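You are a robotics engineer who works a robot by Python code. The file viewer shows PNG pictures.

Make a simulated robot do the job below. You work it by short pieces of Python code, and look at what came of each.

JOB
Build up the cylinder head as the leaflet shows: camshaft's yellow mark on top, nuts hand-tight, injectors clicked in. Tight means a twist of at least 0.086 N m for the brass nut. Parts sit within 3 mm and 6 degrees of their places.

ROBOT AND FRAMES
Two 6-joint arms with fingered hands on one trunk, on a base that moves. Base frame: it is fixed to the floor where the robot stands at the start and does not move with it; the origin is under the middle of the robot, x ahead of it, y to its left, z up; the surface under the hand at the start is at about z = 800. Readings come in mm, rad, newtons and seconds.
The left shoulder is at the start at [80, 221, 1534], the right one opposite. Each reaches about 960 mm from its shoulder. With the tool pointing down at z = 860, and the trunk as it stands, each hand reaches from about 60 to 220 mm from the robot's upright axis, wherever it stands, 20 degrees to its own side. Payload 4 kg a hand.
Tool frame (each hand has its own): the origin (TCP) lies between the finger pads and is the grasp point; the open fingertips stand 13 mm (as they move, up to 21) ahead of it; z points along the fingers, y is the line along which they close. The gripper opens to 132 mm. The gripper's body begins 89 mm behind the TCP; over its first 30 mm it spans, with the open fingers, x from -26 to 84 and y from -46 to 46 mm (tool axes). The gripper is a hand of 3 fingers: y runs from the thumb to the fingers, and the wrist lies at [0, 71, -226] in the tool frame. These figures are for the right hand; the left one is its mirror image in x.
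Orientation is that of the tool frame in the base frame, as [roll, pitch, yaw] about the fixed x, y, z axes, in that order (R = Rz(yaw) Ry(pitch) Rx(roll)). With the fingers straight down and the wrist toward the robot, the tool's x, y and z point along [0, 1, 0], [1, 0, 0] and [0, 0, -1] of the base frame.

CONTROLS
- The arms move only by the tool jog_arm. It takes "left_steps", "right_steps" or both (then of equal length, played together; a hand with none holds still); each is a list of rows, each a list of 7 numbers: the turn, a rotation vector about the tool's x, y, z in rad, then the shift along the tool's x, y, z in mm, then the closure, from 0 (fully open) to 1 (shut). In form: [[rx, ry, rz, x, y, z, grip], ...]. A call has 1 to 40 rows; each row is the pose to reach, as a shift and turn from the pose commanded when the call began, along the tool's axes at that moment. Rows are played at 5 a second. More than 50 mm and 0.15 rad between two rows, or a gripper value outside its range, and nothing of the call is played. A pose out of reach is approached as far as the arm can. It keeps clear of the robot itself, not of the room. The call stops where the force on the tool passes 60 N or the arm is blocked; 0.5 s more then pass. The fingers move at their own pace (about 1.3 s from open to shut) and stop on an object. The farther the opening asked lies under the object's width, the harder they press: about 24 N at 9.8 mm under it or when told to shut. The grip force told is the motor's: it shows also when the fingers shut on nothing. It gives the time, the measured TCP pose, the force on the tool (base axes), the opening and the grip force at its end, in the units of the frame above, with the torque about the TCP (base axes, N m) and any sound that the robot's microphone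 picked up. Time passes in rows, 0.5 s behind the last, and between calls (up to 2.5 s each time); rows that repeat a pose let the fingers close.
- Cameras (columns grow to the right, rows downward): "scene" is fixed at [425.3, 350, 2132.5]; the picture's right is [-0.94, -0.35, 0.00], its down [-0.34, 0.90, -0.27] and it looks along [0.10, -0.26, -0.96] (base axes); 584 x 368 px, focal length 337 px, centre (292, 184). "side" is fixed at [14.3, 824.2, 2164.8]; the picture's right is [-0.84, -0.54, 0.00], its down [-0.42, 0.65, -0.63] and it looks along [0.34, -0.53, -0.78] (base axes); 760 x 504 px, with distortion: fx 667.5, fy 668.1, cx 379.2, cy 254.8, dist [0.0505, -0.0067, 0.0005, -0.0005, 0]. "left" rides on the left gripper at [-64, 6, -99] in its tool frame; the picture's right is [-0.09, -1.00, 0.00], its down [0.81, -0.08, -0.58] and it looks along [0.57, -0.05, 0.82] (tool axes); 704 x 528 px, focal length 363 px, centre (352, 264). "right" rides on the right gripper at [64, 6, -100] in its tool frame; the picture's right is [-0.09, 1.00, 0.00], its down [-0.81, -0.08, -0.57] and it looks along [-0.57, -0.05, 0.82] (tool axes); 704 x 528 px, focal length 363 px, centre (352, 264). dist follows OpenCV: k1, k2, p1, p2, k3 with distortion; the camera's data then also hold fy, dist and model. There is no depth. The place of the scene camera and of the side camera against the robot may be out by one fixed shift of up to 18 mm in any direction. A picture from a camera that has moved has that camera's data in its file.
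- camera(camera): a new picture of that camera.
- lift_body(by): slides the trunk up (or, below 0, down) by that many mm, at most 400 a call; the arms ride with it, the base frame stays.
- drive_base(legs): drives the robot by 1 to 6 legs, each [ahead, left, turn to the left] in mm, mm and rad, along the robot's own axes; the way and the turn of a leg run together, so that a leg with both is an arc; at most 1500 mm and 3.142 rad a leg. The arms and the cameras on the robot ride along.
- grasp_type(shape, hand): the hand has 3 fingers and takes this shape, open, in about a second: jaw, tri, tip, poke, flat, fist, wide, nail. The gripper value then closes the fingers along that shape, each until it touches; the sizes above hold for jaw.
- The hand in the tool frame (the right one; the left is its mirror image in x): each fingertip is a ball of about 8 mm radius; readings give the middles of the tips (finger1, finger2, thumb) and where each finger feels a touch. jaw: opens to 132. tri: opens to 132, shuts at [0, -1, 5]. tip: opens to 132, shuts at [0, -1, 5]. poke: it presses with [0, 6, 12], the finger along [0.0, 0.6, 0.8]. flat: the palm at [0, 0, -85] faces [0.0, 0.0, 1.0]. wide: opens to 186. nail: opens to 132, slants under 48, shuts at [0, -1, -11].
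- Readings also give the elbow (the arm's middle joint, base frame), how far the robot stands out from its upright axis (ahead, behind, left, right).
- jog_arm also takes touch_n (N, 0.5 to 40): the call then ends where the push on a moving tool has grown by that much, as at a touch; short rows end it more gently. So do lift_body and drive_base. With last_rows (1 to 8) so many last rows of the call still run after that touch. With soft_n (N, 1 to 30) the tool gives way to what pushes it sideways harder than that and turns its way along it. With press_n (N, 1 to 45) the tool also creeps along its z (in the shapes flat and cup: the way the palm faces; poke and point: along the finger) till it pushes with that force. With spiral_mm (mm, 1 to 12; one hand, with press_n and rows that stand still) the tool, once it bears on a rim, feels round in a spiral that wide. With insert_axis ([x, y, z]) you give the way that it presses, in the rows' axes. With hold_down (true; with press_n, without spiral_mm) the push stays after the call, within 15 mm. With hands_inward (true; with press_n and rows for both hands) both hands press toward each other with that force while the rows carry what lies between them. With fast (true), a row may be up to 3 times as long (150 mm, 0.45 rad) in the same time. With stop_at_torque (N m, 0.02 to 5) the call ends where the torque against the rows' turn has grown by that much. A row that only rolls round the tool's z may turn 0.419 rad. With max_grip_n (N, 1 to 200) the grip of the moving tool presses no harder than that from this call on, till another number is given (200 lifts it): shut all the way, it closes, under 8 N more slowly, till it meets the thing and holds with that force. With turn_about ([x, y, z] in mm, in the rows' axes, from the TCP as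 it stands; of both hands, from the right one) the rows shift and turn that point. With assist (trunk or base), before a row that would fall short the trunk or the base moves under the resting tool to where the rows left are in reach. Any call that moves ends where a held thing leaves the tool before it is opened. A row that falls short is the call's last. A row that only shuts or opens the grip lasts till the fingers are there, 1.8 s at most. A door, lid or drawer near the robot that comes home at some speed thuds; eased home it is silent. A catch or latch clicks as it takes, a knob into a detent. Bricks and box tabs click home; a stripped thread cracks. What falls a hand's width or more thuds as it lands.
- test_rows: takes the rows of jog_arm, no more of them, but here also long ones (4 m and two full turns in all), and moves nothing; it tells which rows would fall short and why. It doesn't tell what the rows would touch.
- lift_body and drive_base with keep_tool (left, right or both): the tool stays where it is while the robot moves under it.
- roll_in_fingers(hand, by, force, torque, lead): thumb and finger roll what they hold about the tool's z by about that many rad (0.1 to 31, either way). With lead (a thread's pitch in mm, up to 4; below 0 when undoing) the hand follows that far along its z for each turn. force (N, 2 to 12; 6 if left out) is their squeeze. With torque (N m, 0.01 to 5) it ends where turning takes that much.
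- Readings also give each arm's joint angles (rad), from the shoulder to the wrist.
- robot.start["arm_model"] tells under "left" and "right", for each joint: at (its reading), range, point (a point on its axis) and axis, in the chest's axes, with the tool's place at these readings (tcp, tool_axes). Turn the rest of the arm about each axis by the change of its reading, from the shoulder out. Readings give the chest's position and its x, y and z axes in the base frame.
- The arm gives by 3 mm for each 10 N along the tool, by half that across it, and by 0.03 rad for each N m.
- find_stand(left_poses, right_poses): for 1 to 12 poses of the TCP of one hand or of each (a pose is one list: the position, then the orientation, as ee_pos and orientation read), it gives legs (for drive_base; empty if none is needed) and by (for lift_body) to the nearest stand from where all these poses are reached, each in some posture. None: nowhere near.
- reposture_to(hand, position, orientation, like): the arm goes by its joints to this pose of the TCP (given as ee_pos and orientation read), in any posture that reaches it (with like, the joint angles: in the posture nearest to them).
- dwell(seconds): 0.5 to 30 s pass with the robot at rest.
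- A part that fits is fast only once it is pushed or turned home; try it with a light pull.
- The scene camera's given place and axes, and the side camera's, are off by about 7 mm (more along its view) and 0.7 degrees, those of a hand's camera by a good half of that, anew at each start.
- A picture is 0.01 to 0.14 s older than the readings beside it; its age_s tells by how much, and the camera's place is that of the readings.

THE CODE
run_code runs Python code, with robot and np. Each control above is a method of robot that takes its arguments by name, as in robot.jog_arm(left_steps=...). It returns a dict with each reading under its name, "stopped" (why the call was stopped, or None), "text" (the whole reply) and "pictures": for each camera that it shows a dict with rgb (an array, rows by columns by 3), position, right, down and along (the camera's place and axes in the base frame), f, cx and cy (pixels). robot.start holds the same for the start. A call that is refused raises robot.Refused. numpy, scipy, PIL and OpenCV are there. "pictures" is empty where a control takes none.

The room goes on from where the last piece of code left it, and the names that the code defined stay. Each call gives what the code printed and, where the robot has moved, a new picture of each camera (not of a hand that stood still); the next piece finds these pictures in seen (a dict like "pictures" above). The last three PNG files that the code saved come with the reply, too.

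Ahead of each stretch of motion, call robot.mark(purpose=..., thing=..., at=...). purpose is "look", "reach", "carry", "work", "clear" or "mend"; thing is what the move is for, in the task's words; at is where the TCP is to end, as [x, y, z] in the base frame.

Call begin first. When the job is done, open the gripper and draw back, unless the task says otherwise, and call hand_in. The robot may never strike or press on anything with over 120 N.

Request:
begin()

```text
The code runs in /workdir/runs/start0.
clock: 0.0
left_ee_pos: [329.9, 707.2, 1000.8]
left_orientation: [-3.14, 0.0, 1.569]
left_ft_force: [-0.9, 0.3, 0.7]
left_ft_torque: [0.02, -0.01, -0.01]
left_grip_width: 132.0
left_grip_force: 0.0
left_shape: jaw
left_fingertips: [[-12.2, 73.7, 4.8], [11.5, 74.4, 4.9], [0.1, -74.6, 4.3]]
left_joint angles: [0.991, 0.583, 0.0, 1.058, -0.628, -1.986, -1.15]
left_elbow: [210.6, 421.9, 1242.2]
right_ee_pos: [376.3, -681.1, 985.4]
right_orientation: [3.14, 0.0, 1.571]
right_ft_force: [0.2, -0.8, 0.1]
right_ft_torque: [-0.01, -0.01, -0.01]
right_grip_width: 131.8
right_grip_force: 0.1
right_shape: jaw
right_fingertips: [[11.5, 74.1, 5.4], [-12.4, 73.6, 5.1], [-0.2, -75.2, 4.4]]
right_joint angles: [0.902, 0.606, 0.0, 0.974, -0.583, -1.988, -1.031]
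right_elbow: [232.3, -412.8, 1248.9]
trunk travel left (down, up): [-786.0, 54.0]
robot x, y, heading: [-1.5, -0.3, 0.001]
stands out: [512.0, 290.0, 761.0, 736.0]
chest position: [3.6, -0.8, 1534.8]
chest axes: [[1.0, 0.0, -0.0022], [0.0, 1.0, -0.0001], [0.0022, 0.0001, 1.0]]
at 0 s; pictures: scene, right, left, side
```

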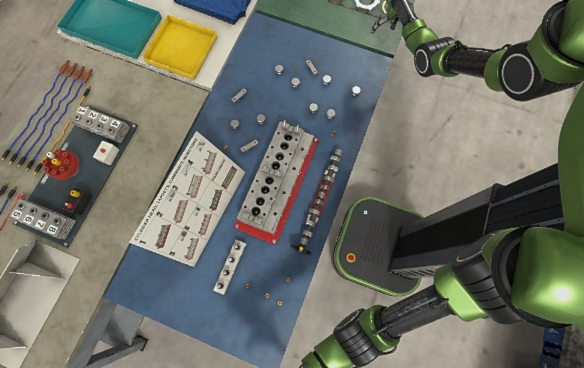

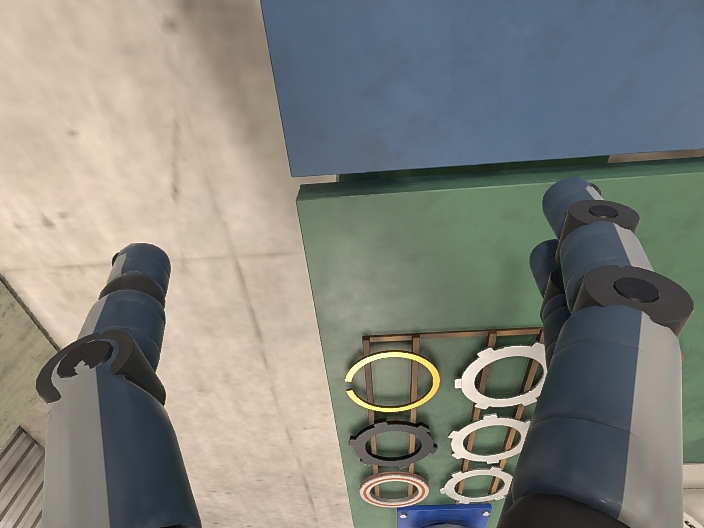

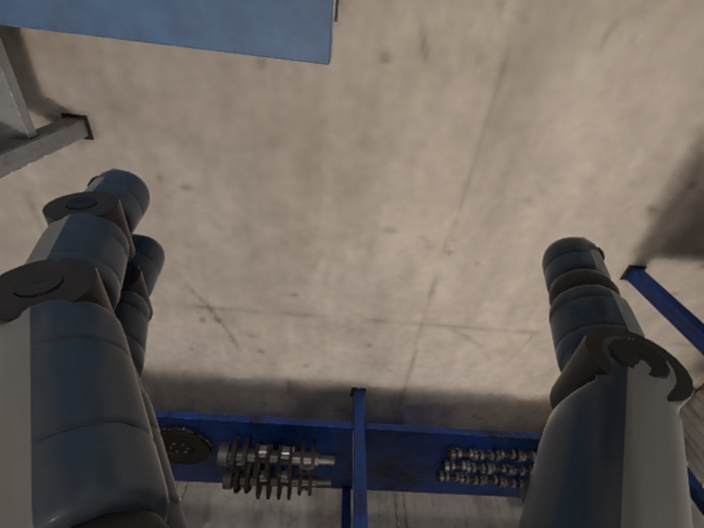

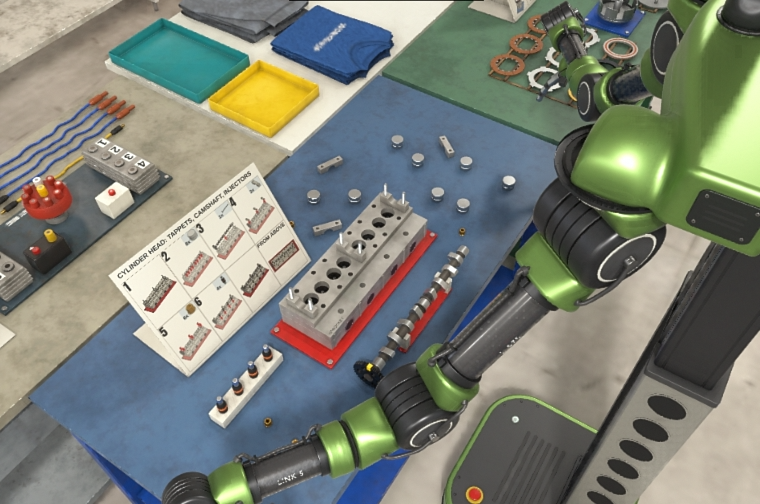

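```python
import cv2, os
from PIL import Image
S=robot.start
print(S.keys())
for k,v in S['pictures'].items():
    print(k,{a:(b if a!='rgb' else b.shape) for a,b in v.items()})
print(S['arm_model'])
def crop(img,x0,y0,x1,y1,s,name):
    c=img[y0:y1,x0:x1]
    c=cv2.resize(c,None,fx=s,fy=s,interpolation=cv2.INTER_CUBIC)
    Image.fromarray(c).save(name)
crop(S['pictures']['side']['rgb'],100,150,320,385,5,'a.png')
crop(S['pictures']['side']['rgb'],190,120,530,460,3.5,'b.png')
crop(S['pictures']['scene']['rgb'],110,40,390,320,4.2,'c.png')
```

```text
dict_keys(['stopped', 'text', 'clock', 'left_ee_pos', 'left_orientation', 'left_ft_force', 'left_ft_torque', 'left_grip_width', 'left_grip_force', 'left_shape', 'left_fingertips', 'left_joint angles', 'left_elbow', 'right_ee_pos', 'right_orientation', 'right_ft_force', 'right_ft_torque', 'right_grip_width', 'right_grip_force', 'right_shape', 'right_fingertips', 'right_joint angles', 'right_elbow', 'trunk travel left (down, up)', 'robot x, y, heading', 'stands out', 'chest position', 'chest axes', 'pictures', 'arm_model'])
scene {'position': array([ 425.3,  350. , 2132.5]), 'right': array([-0.9367, -0.3502,  0.    ]), 'down': array([-0.3367,  0.9007, -0.2747]), 'along': array([ 0.0962, -0.2573, -0.9615]), 'f': 337.4, 'cx': 292.0, 'cy': 184.0, 'age_s': 0.02, 'rgb': (368, 584, 3)}
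right {'position': array([ 381.9, -617.4, 1086.5]), 'right': array([ 0.9956, -0.0933, -0.002 ]), 'down': array([-0.0752, -0.8149,  0.5747]), 'along': array([-0.0553, -0.572 , -0.8183]), 'f': 362.9, 'cx': 352.0, 'cy': 264.0, 'age_s': 0.048, 'rgb': (528, 704, 3)}
left {'position': array([ 337.5,  642.6, 1101. ]), 'right': array([-0.9956, -0.0934,  0.0014]), 'down': array([-0.0757,  0.8151,  0.5745]), 'along': array([-0.0548,  0.5718, -0.8185]), 'f': 362.9, 'cx': 352.0, 'cy': 264.0, 'age_s': 0.026, 'rgb': (528, 704, 3)}
side {'position': array([  14.3,  824.2, 2164.8]), 'right': array([-0.839 , -0.5442,  0.    ]), 'down': array([-0.4238,  0.6533, -0.6274]), 'along': array([ 0.3414, -0.5264, -0.7787]), 'f': 667.5, 'cx': 379.2, 'cy': 254.8, 'fy': 668.1, 'dist': array([ 0.0505, -0.0067,  0.0005, -0.0005,  0.    ]), 'model': 'radial', 'age_s': 0.026, 'rgb': (504, 760, 3)}
{'left': {'at': [0.99205, 0.58224, 0.0, 1.05819, -0.62762, -1.98618, -1.14982], 'range': [[-1.8675, 1.8675], [-1.15192, 2.16421], [0.0, 0.0], [0.03491, 2.56563], [-2.86234, 2.86234], [-2.00713, 2.00713], [-3.00197, 3.00197]], 'point': [[76.5, 220.7, 103.9], [76.7, 220.7, 0.3], [110.7, 272.5, -93.6], [207.5, 419.9, -291.7], [268.7, 513.5, -321.8], [395.6, 707.7, -305.4], [350.8, 707.7, -359.1]], 'axis': [[-0.0022, -0.0001, 1.0], [0.8371, -0.547, 0.0018], [0.0, 0.0, 0.0], [0.8371, -0.547, 0.0018], [-0.5455, -0.8351, -0.0708], [0.7012, -0.4085, -0.5844], [0.6402, -0.0001, 0.7682]], 'slides': [False, False, False, False, False, False, False], 'tcp': [325.6, 707.8, -531.2], 'tool_axes': [[0.0, 1.0, 0.0001], [1.0, 0.0, 0.0034], [0.0034, 0.0001, -1.0]]}, 'right': {'at': [0.90216, 0.60598, 0.0, 0.97442, -0.58277, -1.98758, -1.03166], 'range': [[-1.8675, 1.8675], [-1.15192, 2.16421], [0.0, 0.0], [0.03491, 2.56563], [-2.86234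, 2.86234], [-2.00713, 2.00713], [-3.00197, 3.00197]], 'point': [[76.5, -220.9, 103.9], [76.7, -220.9, 0.3], [116.6, -271.2, -92.1], [229.0, -413.0, -286.0], [297.2, -499.1, -322.8], [441.3, -681.6, -320.3], [396.6, -681.6, -374.1]], 'axis': [[0.0022, 0.0001, -1.0], [-0.7847, -0.6199, -0.0017], [0.0, 0.0, 0.0], [-0.7847, -0.6199, -0.0017], [0.6199, -0.7846, 0.0108], [-0.6596, -0.5136, 0.5488], [-0.6397, 0.0002, -0.7687]], 'slides': [False, False, False, False, False, False, False], 'tcp': [371.6, -681.5, -546.2], 'tool_axes': [[-0.0001, 1.0, 0.0003], [1.0, 0.0001, 0.0041], [0.0041, 0.0003, -1.0]]}}
at 0 s; pictures: a.png, b.png, c.png
```

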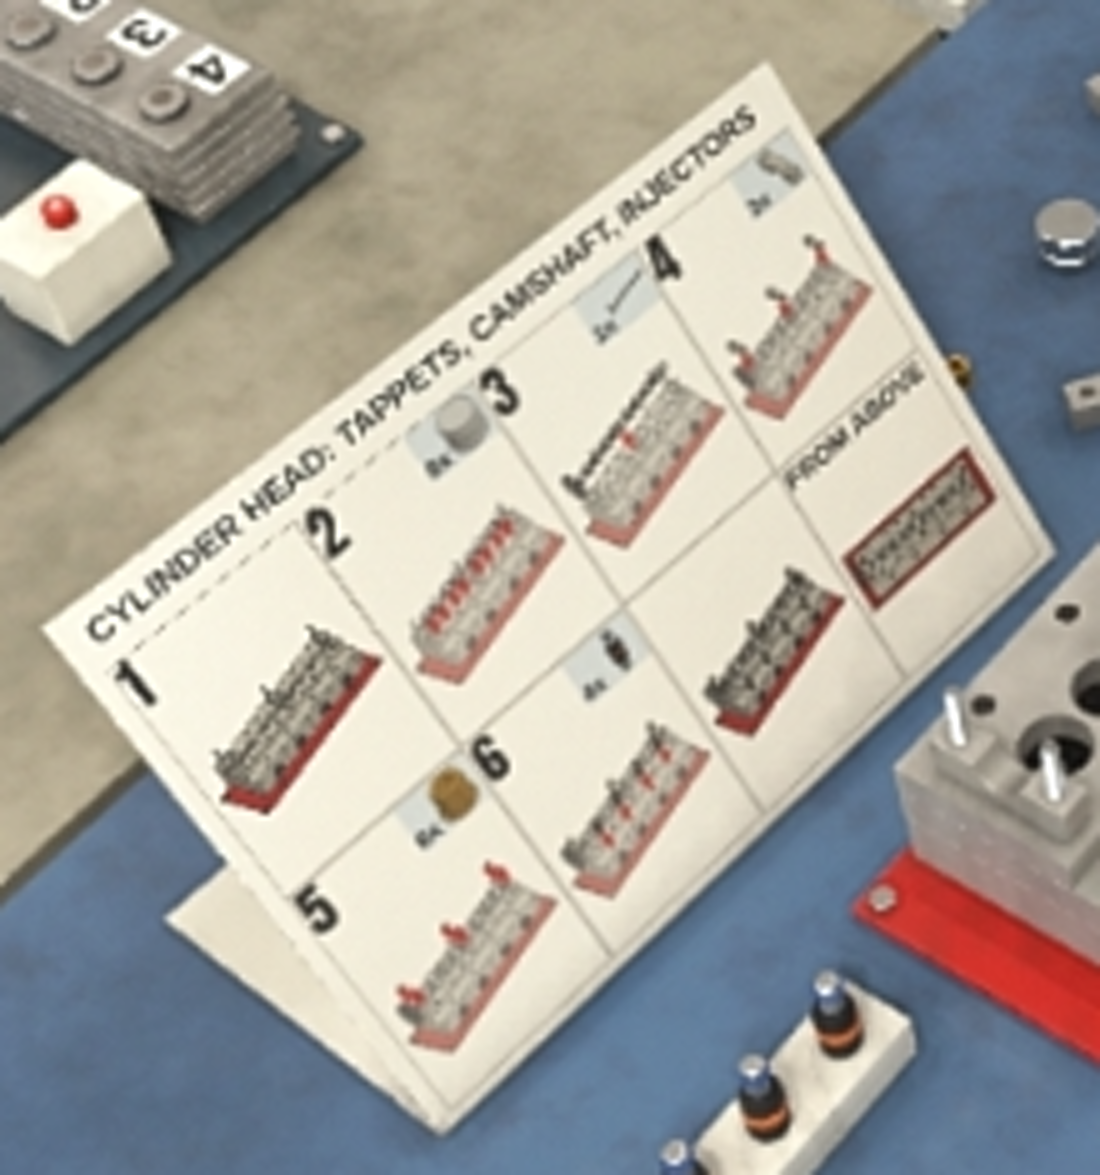

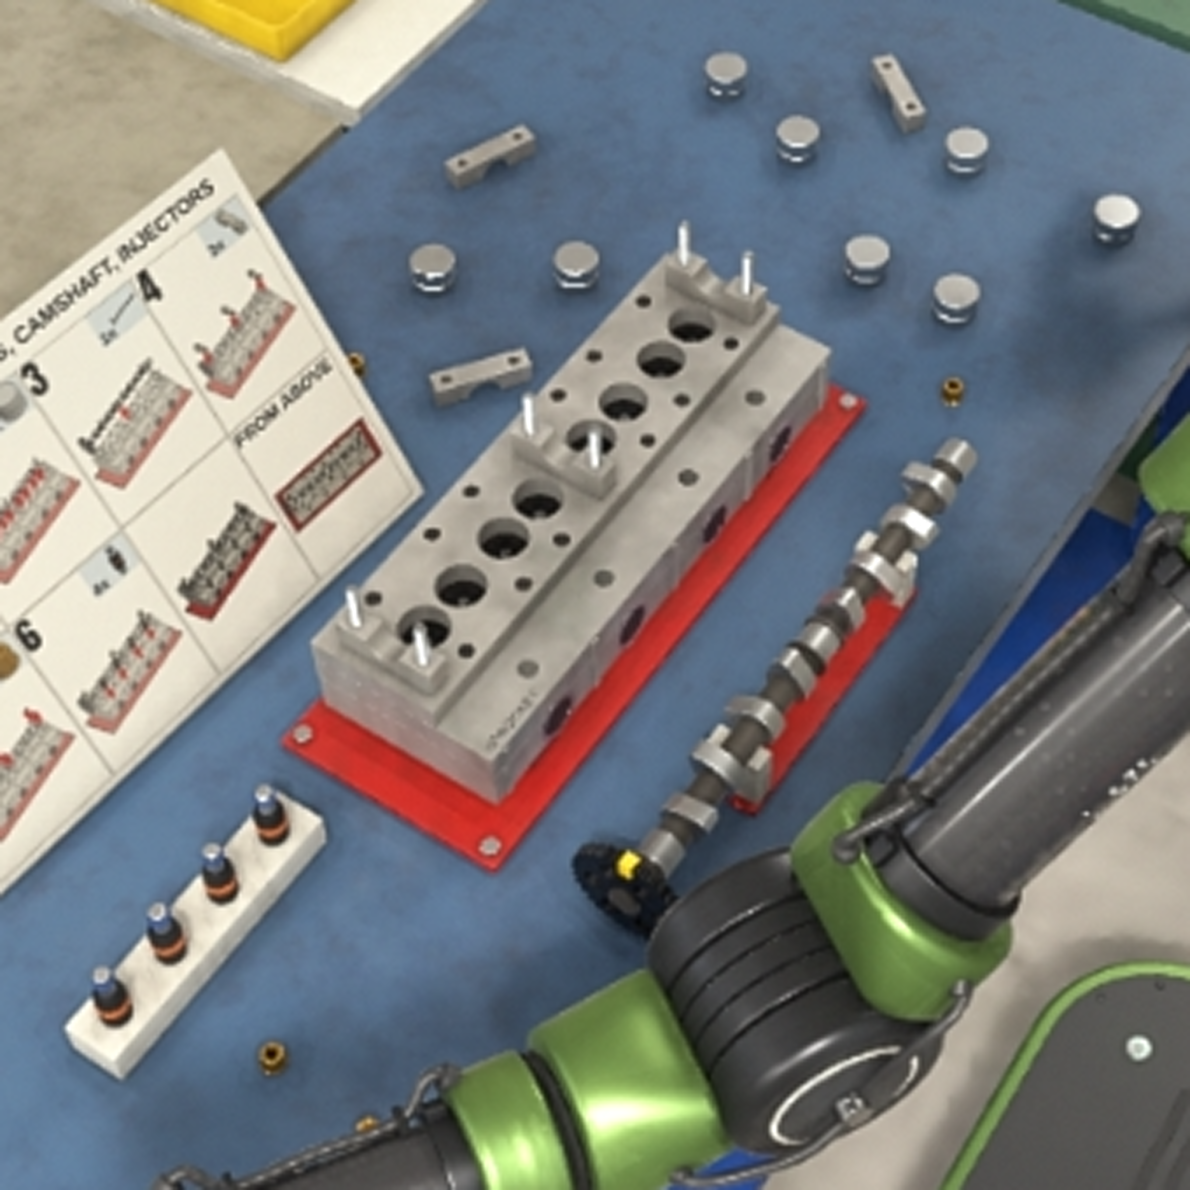

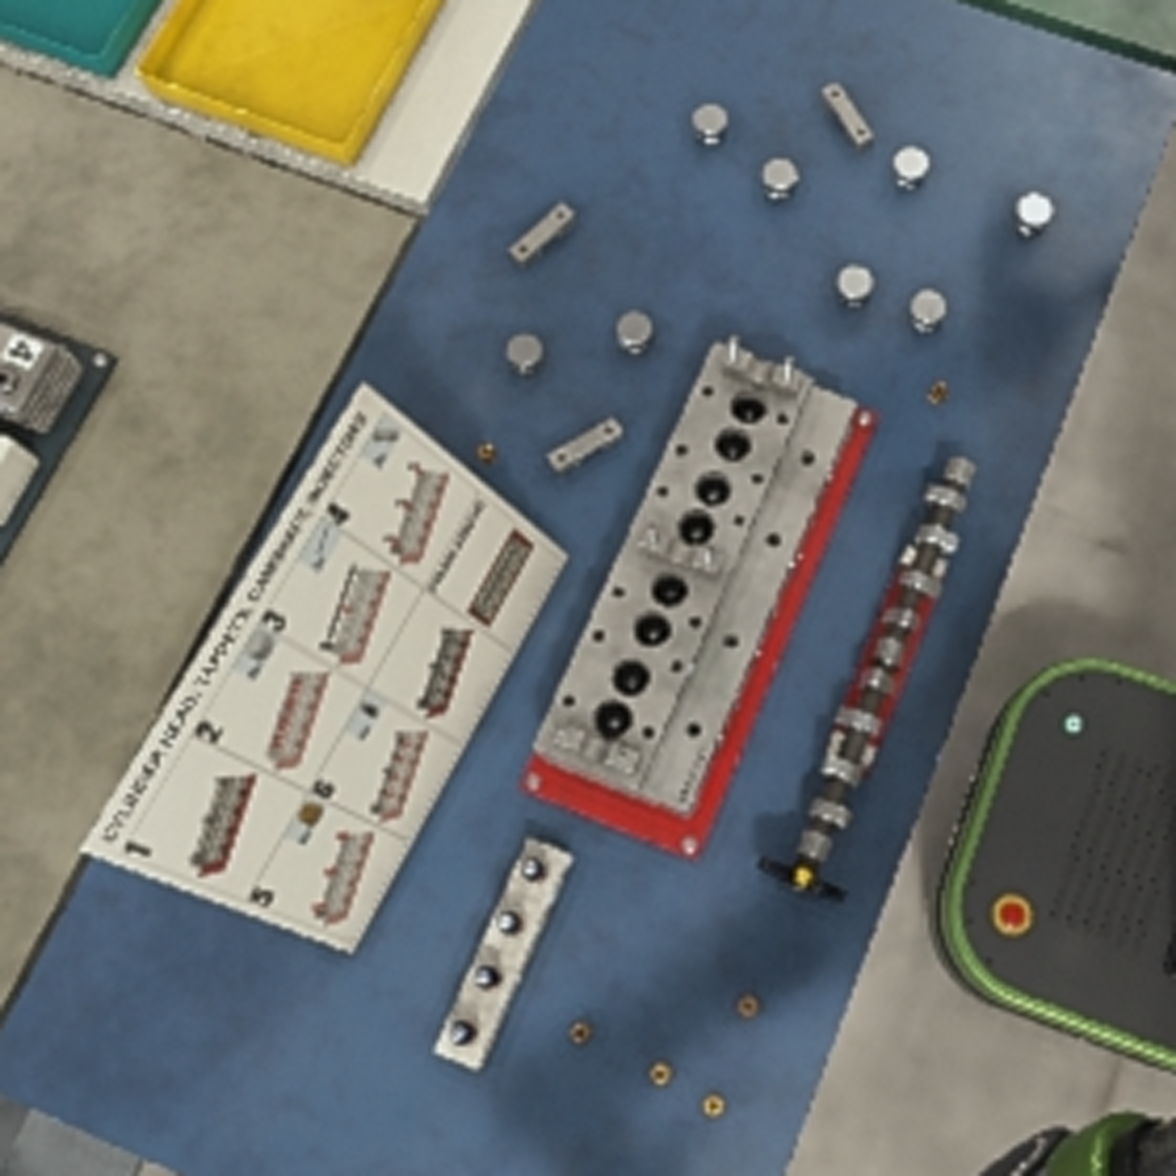

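```python
from scipy.spatial.transform import Rotation as Rot
np.set_printoptions(precision=2,suppress=True,linewidth=160)
def Kof(c):
    return np.array([[c['f'],0,c['cx']],[0,c.get('fy',c['f']),c['cy']],[0,0,1.]])
def Rof(c): return np.array([c['right'],c['down'],c['along']],float)
def proj(c,P):
    P=np.atleast_2d(np.array(P,float))
    q=(P-c['position'])@Rof(c).T
    d=np.array(c.get('dist',np.zeros(5)),float)
    uv,_=cv2.projectPoints(q.reshape(-1,1,3),np.zeros(3),np.zeros(3),Kof(c),d)
    return uv.reshape(-1,2)
def ray(c,uv):
    d=np.array(c.get('dist',np.zeros(5)),float)
    n=cv2.undistortPoints(np.array(uv,float).reshape(-1,1,2),Kof(c),d).reshape(2)
    r=Rof(c).T@np.array([n[0],n[1],1.])
    return r/np.linalg.norm(r)
def onz(c,uv,z):
    r=ray(c,uv); p=np.array(c['position'],float)
    return p+r*(z-p[2])/r[2]
def tri(obs):
    A=np.zeros((3,3));b=np.zeros(3)
    for c,uv in obs:
        r=ray(c,uv);M=np.eye(3)-np.outer(r,r);A+=M;b+=M@c['position']
    P=np.linalg.solve(A,b)
    return P,[np.linalg.norm(np.cross(P-c['position'],ray(c,uv))) for c,uv in obs]
def avg(cam,n=8):
    acc=None
    for i in range(n):
        r=robot.camera(camera=cam); c=r['pictures'][cam]
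        acc=c['rgb'].astype(float) if acc is None else acc+c['rgb']
    c=dict(c); c['rgb']=np.clip(acc/n+.5,0,255).astype(np.uint8); return c
side0=avg('side');scene0=avg('scene')
print(np.abs(side0['rgb'].astype(int)-S['pictures']['side']['rgb']).mean())
src=np.float32([[100+42/5,150+627/5],[100+765/5,150+62/5],[100+1055/5,150+552/5],[100+445/5,150+1125/5]])-0.4
W,H=1500,950
M=cv2.getPerspectiveTransform(src,np.float32([[0,0],[W,0],[W,H],[0,H]]))
Image.fromarray(cv2.warpPerspective(side0['rgb'],M,(W,H),flags=cv2.INTER_LANCZOS4)).save('a.png')
crop(side0['rgb'],260,170,480,400,5,'b.png')
crop(scene0['rgb'],210,100,360,270,7,'c.png')
```

```text
0.6234048663324979
at 0 s; pictures: a.png, b.png, c.png
```

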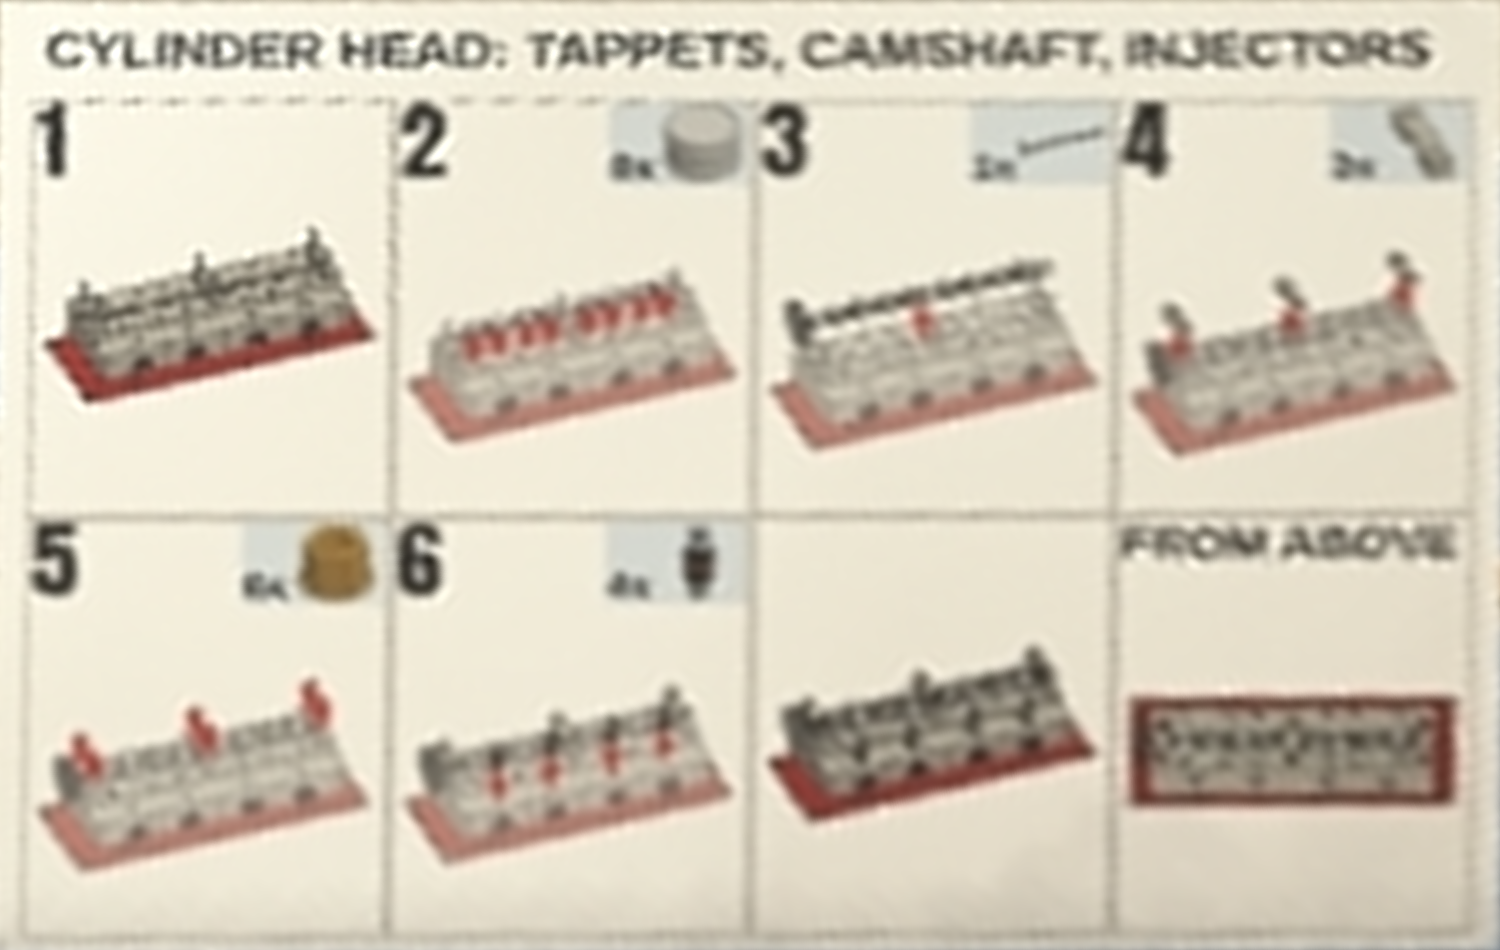

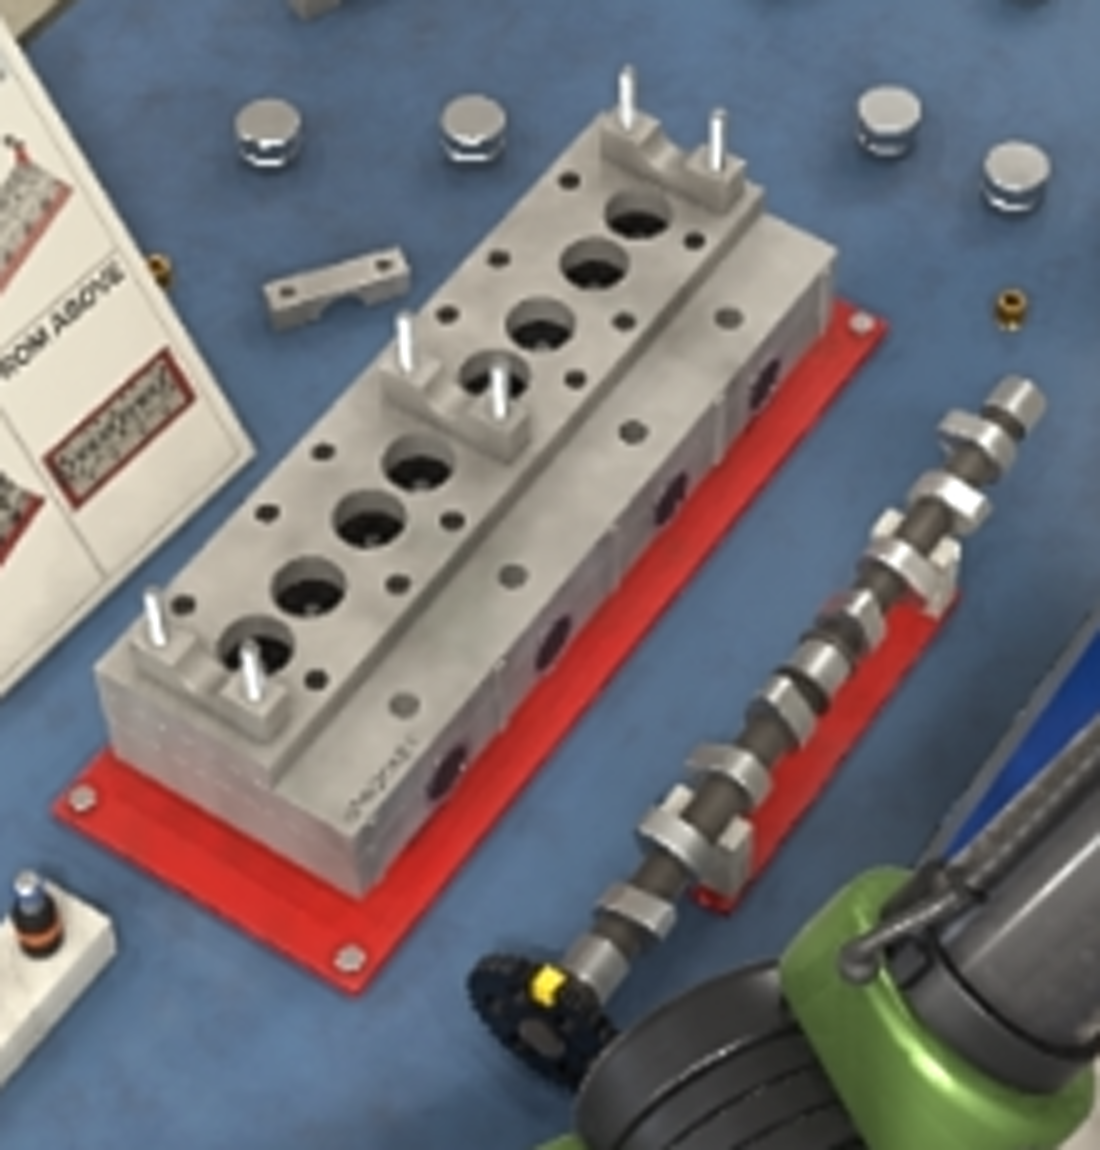

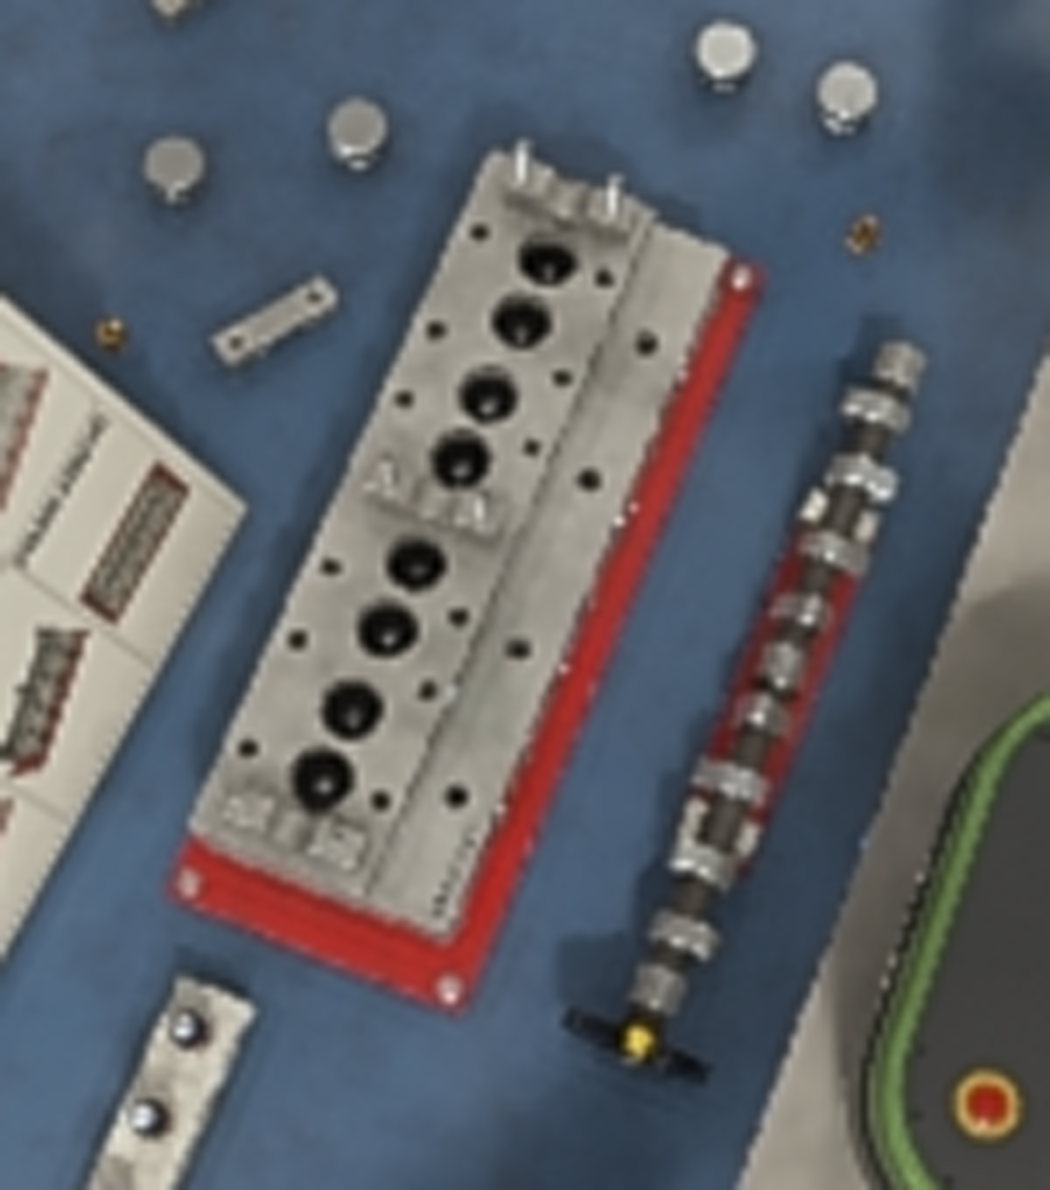

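```python
def sb(X,Y): return (190+X/3.5,120+Y/3.5)
def sc(X,Y): return (110+X/4.2,40+Y/4.2)
def sb2(X,Y): return (260+X/5,170+Y/5)
def sc2(X,Y): return (210+X/7,100+Y/7)
F={
'tA':(sb(725,68),sc(709,120)),'tB':(sb(797,131),sc(780,174)),'tC':(sb(966,143),sc(911,162)),'tD':(sb(1116,211),sc(1034,209)),
'tE':(sb(867,252),sc(855,281)),'tF':(sb(956,291),sc(928,306)),'tG':(sb(576,258),sc(634,327)),'tH':(sb(433,260),sc(524,351)),
'cap1a':(sb(885,65),sc(834,95)),'cap1b':(sb(911,107),sc(861,133)),
'cap2a':(sb(461,163),sc(522,249)),'cap2b':(sb(520,137),sc(561,214)),
'cap3a':(sb(447,380),sc(561,459)),'cap3b':(sb(515,361),sc(609,430)),
'nutR':(sb(952,385),sc(938,390)),'nutL':(sb(357,362),sc(486,451)),'nut1':(sb(271,1053),sc(580,1030)),
'b1':(sb2(637,215),sc2(548,263)),'b2':(sb2(594,263),sc2(521,322)),'b3':(sb2(540,324),sc2(489,396)),'b4':(sb2(494,376),sc2(461,461)),
'b5':(sb2(418,462),sc2(416,563)),'b6':(sb2(368,519),sc2(387,628)),'b7':(sb2(309,587),sc2(352,709)),'b8':(sb2(255,644),sc2(323,778)),
'i1':(sb2(729,318),sc2(646,343)),'i2':(sb2(633,432),sc2(588,480)),'i3':(sb2(512,576),sc2(517,649)),'i4':(sb2(404,705),sc2(456,796)),
's1a':(sb2(627,70),sc2(522,146)),'s1b':(sb2(719,114),sc2(616,180)),
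'boltFL':(sb2(81,797),sc2(188,883)),'boltNL':(sb2(348,958),sc2(450,989)),'boltNR':(sb2(861,321),sc2(740,277)),
'mark':(sb2(547,982),sc2(638,1040)),'camend':(sb2(1014,400),sc2(899,365)),'cammid':(sb2(819,665),sc2(781,662)),'camJL':(sb2(597,965),sc2(659,988)),
'inj1':(sb(264,795),sc(533,868)),'inj2':(sb(212,853),sc(507,921)),'inj3':(sb(158,912),sc(485,976)),'inj4':(sb(102,976),sc(460,1032)),
'lfTL':((100+42/5,150+627/5),sc(80,851)),'lfTR':((100+765/5,150+62/5),sc(363,381)),'lfBR':((100+1055/5,150+552/5),sc(568,555)),'lfBL':((100+445/5,150+1125/5),sc(351,954)),
}
P0={}
for k,(a,b) in F.items():
    P,e=tri([(side0,a),(scene0,b)]);P0[k]=P;print(k,P,np.round(e,1))
for n,uv in dict(n2=sc(748,1005),n3=sc(660,1073),n4=sc(713,1104),n1=sc(580,1030)).items(): print(n,onz(scene0,uv,812))
for uv in [sc(1176,110),sc(800,1150),sc(420,220),sc(0,1030)]: print(onz(scene0,uv,800))
```

```text
tA [ 799.21 -483.48  822.88] [0.7 0.7]
tB [ 704.71 -445.48  827.66] [0.5 0.5]
tC [ 580.05 -507.44  828.37] [1.3 1.3]
tD [ 441.11 -499.19  830.64] [2.8 2.8]
tE [ 589.02 -358.76  823.11] [1.8 1.8]
tF [ 509.03 -357.86  824.55] [2.5 2.5]
tG [ 784.9  -234.31  814.44] [1.5 1.5]
tH [ 879.6  -169.98  814.69] [1.7 1.7]
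cap1a [ 683.89 -556.07  827.59] [0.9 0.9]
cap1b [ 641.5  -524.87  824.37] [1.5 1.5]
cap2a [ 931.52 -280.02  805.93] [0.8 0.8]
cap2b [ 909.56 -333.61  804.42] [1.1 1.1]
cap3a [799.71 -77.22 807.85] [2.8 2.8]
cap3b [ 767.55 -123.33  805.98] [2.1 2.1]
nutR [ 469.48 -279.19  812.72] [3.4 3.4]
nutL [877.97 -63.13 794.08] [3. 3.]
nut1 [572.69 422.59 788.03] [4.3 4.3]
b1 [ 627.28 -154.99  900.82] [2.5 2.5]
b2 [ 629.08 -117.08  898.62] [2.6 2.6]
b3 [630.52 -70.08 896.43] [2.4 2.4]
b4 [630.88 -28.96 897.06] [2.8 2.8]
b5 [633.09  33.64 893.83] [2.8 2.8]
b6 [635.06  72.68 890.04] [2.6 2.6]
b7 [635.53 120.94 890.07] [3.2 3.2]
b8 [635.76 162.12 892.61] [2.8 2.8]
i1 [ 561.06 -137.76  878.6 ] [2.9 2.9]
i2 [563.27 -50.04 876.49] [3.2 3.2]
i3 [565.61  54.6  874.39] [3.6 3.6]
i4 [567.35 142.43 872.48] [3.7 3.7]
s1a [ 655.47 -189.79  960.68] [1.9 1.9]
s1b [ 600.43 -189.    960.31] [2.1 2.1]
boltFL [700.34 230.02 796.07] [3.9 3.9]
boltNL [538.91 233.9  800.43] [3.9 3.9]
boltNR [ 529.57 -224.31  811.28] [3.3 3.3]
mark [429.92 230.36 877.57] [4.3 4.3]
camend [ 421.37 -185.49  856.26] [3.7 3.7]
cammid [426.22   1.57 844.28] [5.1 5.1]
camJL [427.87 196.15 843.4 ] [5.8 5.8]
inj1 [657.86 307.23 860.53] [2.4 2.4]
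inj2 [661.22 356.99 856.7 ] [3.3 3.3]
inj3 [660.9  407.2  858.52] [2.5 2.5]
inj4 [662.83 457.69 855.02] [2.7 2.7]
lfTL [ 950.64  422.03 1046.08] [2.5 2.5]
lfTR [ 914.99   -4.98 1047.89] [0.3 0.3]
lfBR [759.1    9.28 789.5 ] [2.3 2.3]
lfBL [793.82 433.65 793.11] [5.3 5.3]
n2 [440.49 351.42 812.  ]
n3 [493.02 432.94 812.  ]
n4 [439.73 440.71 812.  ]
n1 [573.38 424.04 812.  ]
[ 335.54 -686.82  800.  ]
[354.29 450.43 800.  ]
[1049.22 -276.16  800.  ]
[1064.09  607.66  800.  ]
at 0 s; pictures: none, as the robot has not moved
```

```python
from scipy.optimize import least_squares
AM=S['arm_model']
JI=[0,1,3,4,5,6]
def fk(h,q,full=False):
    m=AM[h];R=np.eye(3);t=np.zeros(3);pts=[]
    for i in range(7):
        a=np.array(m['axis'][i]);p=np.array(m['point'][i])
        pts.append(R@p+t)
        if i==2: continue
        Ri=Rot.from_rotvec(a/np.linalg.norm(a)*(q[i]-m['at'][i])).as_matrix()
        t=t+R@(p-Ri@p);R=R@Ri
    Rt=R@Rot.from_matrix(np.array(m['tool_axes']).T).as_matrix()
    P=R@np.array(m['tcp'])+t
    return (P,Rt,pts) if full else (P,Rt)
def Rdown(psi):
    # psi: heading (deg) of tool y in base
    a=np.radians(psi);y=np.array([np.cos(a),np.sin(a),0]);z=np.array([0,0,-1.]);return np.column_stack([np.cross(y,z),y,z])
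def ik(h,P,R,chest,q0):
    rg=np.array(AM[h]['range'])[JI]
    def f(x):
        q=np.zeros(7);q[JI]=x;p,r=fk(h,q)
        return np.r_[p+chest-P,300*Rot.from_matrix(r@R.T).as_rotvec()]
    x0=np.clip(np.array(q0)[JI],rg[:,0]+1e-3,rg[:,1]-1e-3)
    s=least_squares(f,x0,bounds=(rg[:,0],rg[:,1]),max_nfev=60)
    q=np.zeros(7);q[JI]=s.x
    return q,np.linalg.norm(s.fun),np.min(np.minimum(s.x-rg[:,0],rg[:,1]-s.x))
print(Rdown(0),Rot.from_euler('xyz',S['right_orientation']).as_matrix())
import time;t=time.time()
for cz in [1535,1400,1300]:
  print('chest',cz)
  for nm,P in dict(tA=[799,-483,825],tD=[441,-499,825],tH=[880,-170,825],b1=[627,-155,915],b8=[635,162,915]).items():
    q=np.array(AM['right']['at']);out=[]
    for psi in range(0,-271,-30):
        q,e,mg=ik('right',np.array(P),Rdown(psi),np.array([3.6,-.8,cz]),q)
        out.append(f"{psi}:{'X' if e>1 else round(mg,2)}")
    print(nm,out)
print(time.time()-t)
```

```text
[[-0.  1.  0.]
 [ 1.  0.  0.]
 [ 0.  0. -1.]] [[-0.  1.  0.]
 [ 1.  0.  0.]
 [ 0.  0. -1.]]
chest 1535
tA ['0:X', '-30:X', '-60:X', '-90:X', '-120:X', '-150:X', '-180:X', '-210:X', '-240:X', '-270:X']
tD ['0:0.26', '-30:0.24', '-60:0.24', '-90:0.31', '-120:0.5', '-150:0.79', '-180:0.91', '-210:0.11', '-240:X', '-270:0.42']
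tH ['0:X', '-30:X', '-60:X', '-90:X', '-120:X', '-150:X', '-180:X', '-210:X', '-240:X', '-270:X']
b1 ['0:X', '-30:X', '-60:X', '-90:X', '-120:X', '-150:X', '-180:X', '-210:X', '-240:X', '-270:X']
b8 ['0:X', '-30:X', '-60:X', '-90:X', '-120:X', '-150:X', '-180:X', '-210:X', '-240:X', '-270:X']
chest 1400
tA ['0:X', '-30:X', '-60:X', '-90:X', '-120:X', '-150:X', '-180:X', '-210:X', '-240:X', '-270:X']
tD ['0:X', '-30:X', '-60:X', '-90:X', '-120:0.16', '-150:0.47', '-180:0.66', '-210:0.04', '-240:X', '-270:X']
tH ['0:X', '-30:X', '-60:X', '-90:X', '-120:X', '-150:X', '-180:X', '-210:X', '-240:X', '-270:X']
b1 ['0:X', '-30:X', '-60:X', '-90:X', '-120:X', '-150:X', '-180:X', '-210:X', '-240:X', '-270:X']
b8 ['0:X', '-30:X', '-60:0.12', '-90:X', '-120:X', '-150:X', '-180:X', '-210:X', '-240:X', '-270:X']
chest 1300
tA ['0:X', '-30:X', '-60:X', '-90:X', '-120:X', '-150:X', '-180:X', '-210:X', '-240:X', '-270:X']
tD ['0:X', '-30:X', '-60:X', '-90:X', '-120:X', '-150:X', '-180:X', '-210:X', '-240:X', '-270:X']
tH ['0:X', '-30:X', '-60:X', '-90:X', '-120:X', '-150:X', '-180:X', '-210:X', '-240:X', '-270:X']
b1 ['0:X', '-30:X', '-60:X', '-90:X', '-120:X', '-150:X', '-180:X', '-210:X', '-240:X', '-270:X']
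b8 ['0:X', '-30:X', '-60:X', '-90:X', '-120:X', '-150:X', '-180:X', '-210:X', '-240:X', '-270:X']
9.0163254737854
at 0 s; pictures: none, as the robot has not moved
```

```python
def rv(a,t): return Rot.from_rotvec(np.array(a)/np.linalg.norm(a)*t).as_matrix()
def wrap(x): return (x+np.pi)%(2*np.pi)-np.pi
def sub1(a,u,v):
    a=np.array(a)/np.linalg.norm(a);u=u-a*(a@u);v=v-a*(a@v)
    return np.arctan2(a@np.cross(u,v),u@v)
def ika(h,P,R,chest):
    m=AM[h];pt=np.array(m['point']);ax=np.array(m['axis']);at=np.array(m['at']);rg=np.array(m['range'])
    R0=Rot.from_matrix(np.array(m['tool_axes']).T).as_matrix()
    wt=R0.T@(pt[5]-np.array(m['tcp']))
    W=np.array(P)-chest+R@wt
    sh=pt[1];L1v=pt[3]-sh;L2v=pt[5]-pt[3];L1=np.linalg.norm(L1v);L2=np.linalg.norm(L2v)
    d=np.linalg.norm(W-sh)
    if d>L1+L2-.01 or d<abs(L1-L2): return []
    ang=np.arccos((d*d-L1*L1-L2*L2)/(2*L1*L2));a0=sub1(ax[3],L1v,L2v)
    sols=[]
    for e in (ang,-ang):
        d4=e-a0
        w1=L1v+rv(ax[3],d4)@L2v
        for flip in (0,np.pi):
            d1=wrap(sub1(ax[0],pt[5]-sh,W-sh)+flip)
            d2=sub1(ax[1],w1,rv(ax[0],-d1)@(W-sh))
            Ra=rv(ax[0],d1)@rv(ax[1],d2)@rv(ax[3],d4)
            Rw=Ra.T@R@R0.T
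            a5,a6,a7=[x/np.linalg.norm(x) for x in ax[4:7]]
            v=Rw@a7
            c=np.clip(a5@v,-1,1);b0=sub1(a6,a5,a7)
            for b in (np.arccos(c),-np.arccos(c)):
                d6=wrap(b-b0);d5=sub1(a5,rv(a6,d6)@a7,v)
                R7=(rv(a5,d5)@rv(a6,d6)).T@Rw
                d7=sub1(a7,a6,R7@a6)
                q=wrap(at+np.array([d1,d2,0,d4,d5,d6,d7]))
                mg=np.minimum(q-rg[:,0],rg[:,1]-q)[JI]
                sols.append((q,mg.min(),JI[mg.argmin()]))
    return sorted([s for s in sols if s[1]>0],key=lambda s:-s[1])
ch=np.array(S['chest position'])
print(ika('right',S['right_ee_pos'],Rdown(0),ch), S['right_joint angles'])
print(ika('left',S['left_ee_pos'],Rdown(0),ch), S['left_joint angles'])
for cz in [1535,1450,1350,1250]:
  print('chest',cz)
  for nm,P in dict(tA=[799,-483,825],tD=[441,-499,825],tH=[880,-170,825],b1=[627,-155,915],b8=[635,162,915]).items():
    out=[]
    for psi in range(0,-331,-30):
        s=ika('right',np.array(P),Rdown(psi),np.array([3.6,-.8,cz]))
        out.append(f"{psi}:{'X' if not s else str(round(s[0][1],2))+'j'+str(s[0][2])}")
    print(nm,' '.join(out))
```

```text
[(array([ 0.9 ,  0.61,  0.  ,  0.96, -0.58, -1.98, -1.02]), np.float64(0.025358058918666604), 5), (array([0.9 , 0.61, 0.  , 0.96, 2.56, 1.98, 2.12]), np.float64(0.024995040309127248), 5)] [0.902, 0.606, 0.0, 0.974, -0.583, -1.988, -1.031]
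[(array([ 0.99,  0.59,  0.  ,  1.04, -0.63, -1.98, -1.14]), np.float64(0.027796565939563145), 5), (array([0.99, 0.59, 0.  , 1.04, 2.51, 1.98, 2.  ]), np.float64(0.027794876634986032), 5)] [0.991, 0.583, 0.0, 1.058, -0.628, -1.986, -1.15]
chest 1535
tA 0:X -30:X -60:X -90:X -120:X -150:X -180:X -210:X -240:X -270:X -300:X -330:X
tD 0:0.26j5 -30:0.24j5 -60:0.24j5 -90:0.31j5 -120:0.5j5 -150:0.79j5 -180:0.91j6 -210:0.11j6 -240:0.55j6 -270:0.95j5 -300:0.64j5 -330:0.39j5
tH 0:X -30:X -60:X -90:X -120:X -150:X -180:X -210:X -240:X -270:X -300:X -330:X
b1 0:X -30:X -60:0.32j5 -90:0.54j5 -120:0.82j5 -150:0.44j6 -180:0.04j6 -210:0.75j6 -240:0.69j5 -270:0.42j5 -300:0.28j5 -330:X
b8 0:X -30:X -60:X -90:X -120:X -150:X -180:X -210:X -240:X -270:X -300:X -330:X
chest 1450
tA 0:X -30:X -60:X -90:X -120:X -150:X -180:X -210:X -240:X -270:X -300:X -330:X
tD 0:X -30:X -60:X -90:0.03j5 -120:0.27j5 -150:0.58j5 -180:0.74j6 -210:0.06j6 -240:0.42j6 -270:0.74j5 -300:0.42j5 -330:0.14j5
tH 0:X -30:X -60:X -90:X -120:X -150:X -180:X -210:X -240:X -270:X -300:X -330:X
b1 0:X -30:X -60:0.07j5 -90:0.33j5 -120:0.61j5 -150:0.35j6 -180:0.01j6 -210:0.62j6 -240:0.48j5 -270:0.2j5 -300:X -330:X
b8 0:X -30:X -60:X -90:0.55j3 -120:0.48j6 -150:X -180:0.69j6 -210:0.37j3 -240:X -270:X -300:X -330:X
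chest 1350
tA 0:X -30:X -60:X -90:X -120:X -150:X -180:X -210:X -240:X -270:X -300:X -330:X
tD 0:X -30:X -60:X -90:X -120:0.05j5 -150:0.35j5 -180:0.59j6 -210:0.02j6 -240:0.32j6 -270:0.51j5 -300:0.2j5 -330:X
tH 0:X -30:X -60:X -90:X -120:X -150:X -180:X -210:X -240:X -270:X -300:X -330:X
b1 0:X -30:X -60:X -90:0.13j5 -120:0.39j5 -150:0.27j6 -180:X -210:0.5j6 -240:0.27j5 -270:X -300:X -330:X
b8 0:X -30:X -60:0.4j5 -90:0.61j5 -120:0.37j6 -150:X -180:0.55j6 -210:0.54j5 -240:0.36j5 -270:X -300:X -330:X
chest 1250
tA 0:X -30:X -60:X -90:X -120:X -150:X -180:X -210:X -240:X -270:X -300:X -330:X
tD 0:X -30:X -60:X -90:X -120:X -150:0.14j5 -180:0.38j5 -210:X -240:0.23j6 -270:0.27j5 -300:0.0j5 -330:X
tH 0:X -30:X -60:X -90:X -120:X -150:X -180:X -210:X -240:X -270:X -300:X -330:X
b1 0:X -30:X -60:X -90:X -120:0.19j5 -150:0.19j6 -180:X -210:0.28j5 -240:0.09j5 -270:X -300:X -330:X
b8 0:X -30:0.04j5 -60:0.19j5 -90:0.41j5 -120:0.29j6 -150:X -180:0.45j6 -210:0.35j5 -240:0.13j5 -270:X -300:X -330:X
at 0 s; pictures: none, as the robot has not moved
```

```python
crop(side0['rgb'],300,200,660,504,3.3,'a.png')
crop(scene0['rgb'],260,100,584,368,3.5,'b.png')
for z in (0,100,200,300):
    print(z,'scene',onz(scene0,(333,255),z),onz(scene0,(360,196),z),'side',onz(side0,(470,430),z))
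print(tri([(side0,(474.5,495)),(scene0,(351,258))]),tri([(side0,(515.5,419.5)),(scene0,(365.5,212.2))]))
for k in ['right','left']:
    c=S['pictures'][k]
    print(k,onz(c,(290,177) if k=='right' else (330,63),800))
print(robot.find_stand(right_poses=[[920,-307,815]+list(Rot.from_matrix(Rdown(-110)).as_euler('xyz')),[880,-170,825]+list(Rot.from_matrix(Rdown(-110)).as_euler('xyz')),[441,-499,825]+list(Rot.from_matrix(Rdown(-110)).as_euler('xyz')),[635,162,915]+list(Rot.from_matrix(Rdown(-110)).as_euler('xyz'))]))
```

```text
0 scene [240.19 119.2    0.  ] [ 195.73 -299.55    0.  ] side [ 283.3  -162.54    0.  ]
100 scene [248.87 130.02 100.  ] [ 206.5  -269.09  100.  ] side [ 270.88 -116.96  100.  ]
200 scene [257.55 140.85 200.  ] [ 217.26 -238.63  200.  ] side [258.45 -71.38 200.  ]
300 scene [266.23 151.67 300.  ] [ 228.03 -208.17  300.  ] side [246.02 -25.8  300.  ]
(array([157.2 , 120.81, 244.95]), [np.float64(8.709672804271543), np.float64(8.709672804271435)]) (array([ 158.15, -150.95,  245.17]), [np.float64(8.312923218632294), np.float64(8.312923218632449)])
right [ 319.74 -725.53  800.  ]
left [350.07 675.96 800.  ]
{'stopped': None, 'text': 'legs: None\nby: None', 'legs': None, 'by': None, 'pictures': {}}
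at 0 s; pictures: scene, side, a.png, b.png
```

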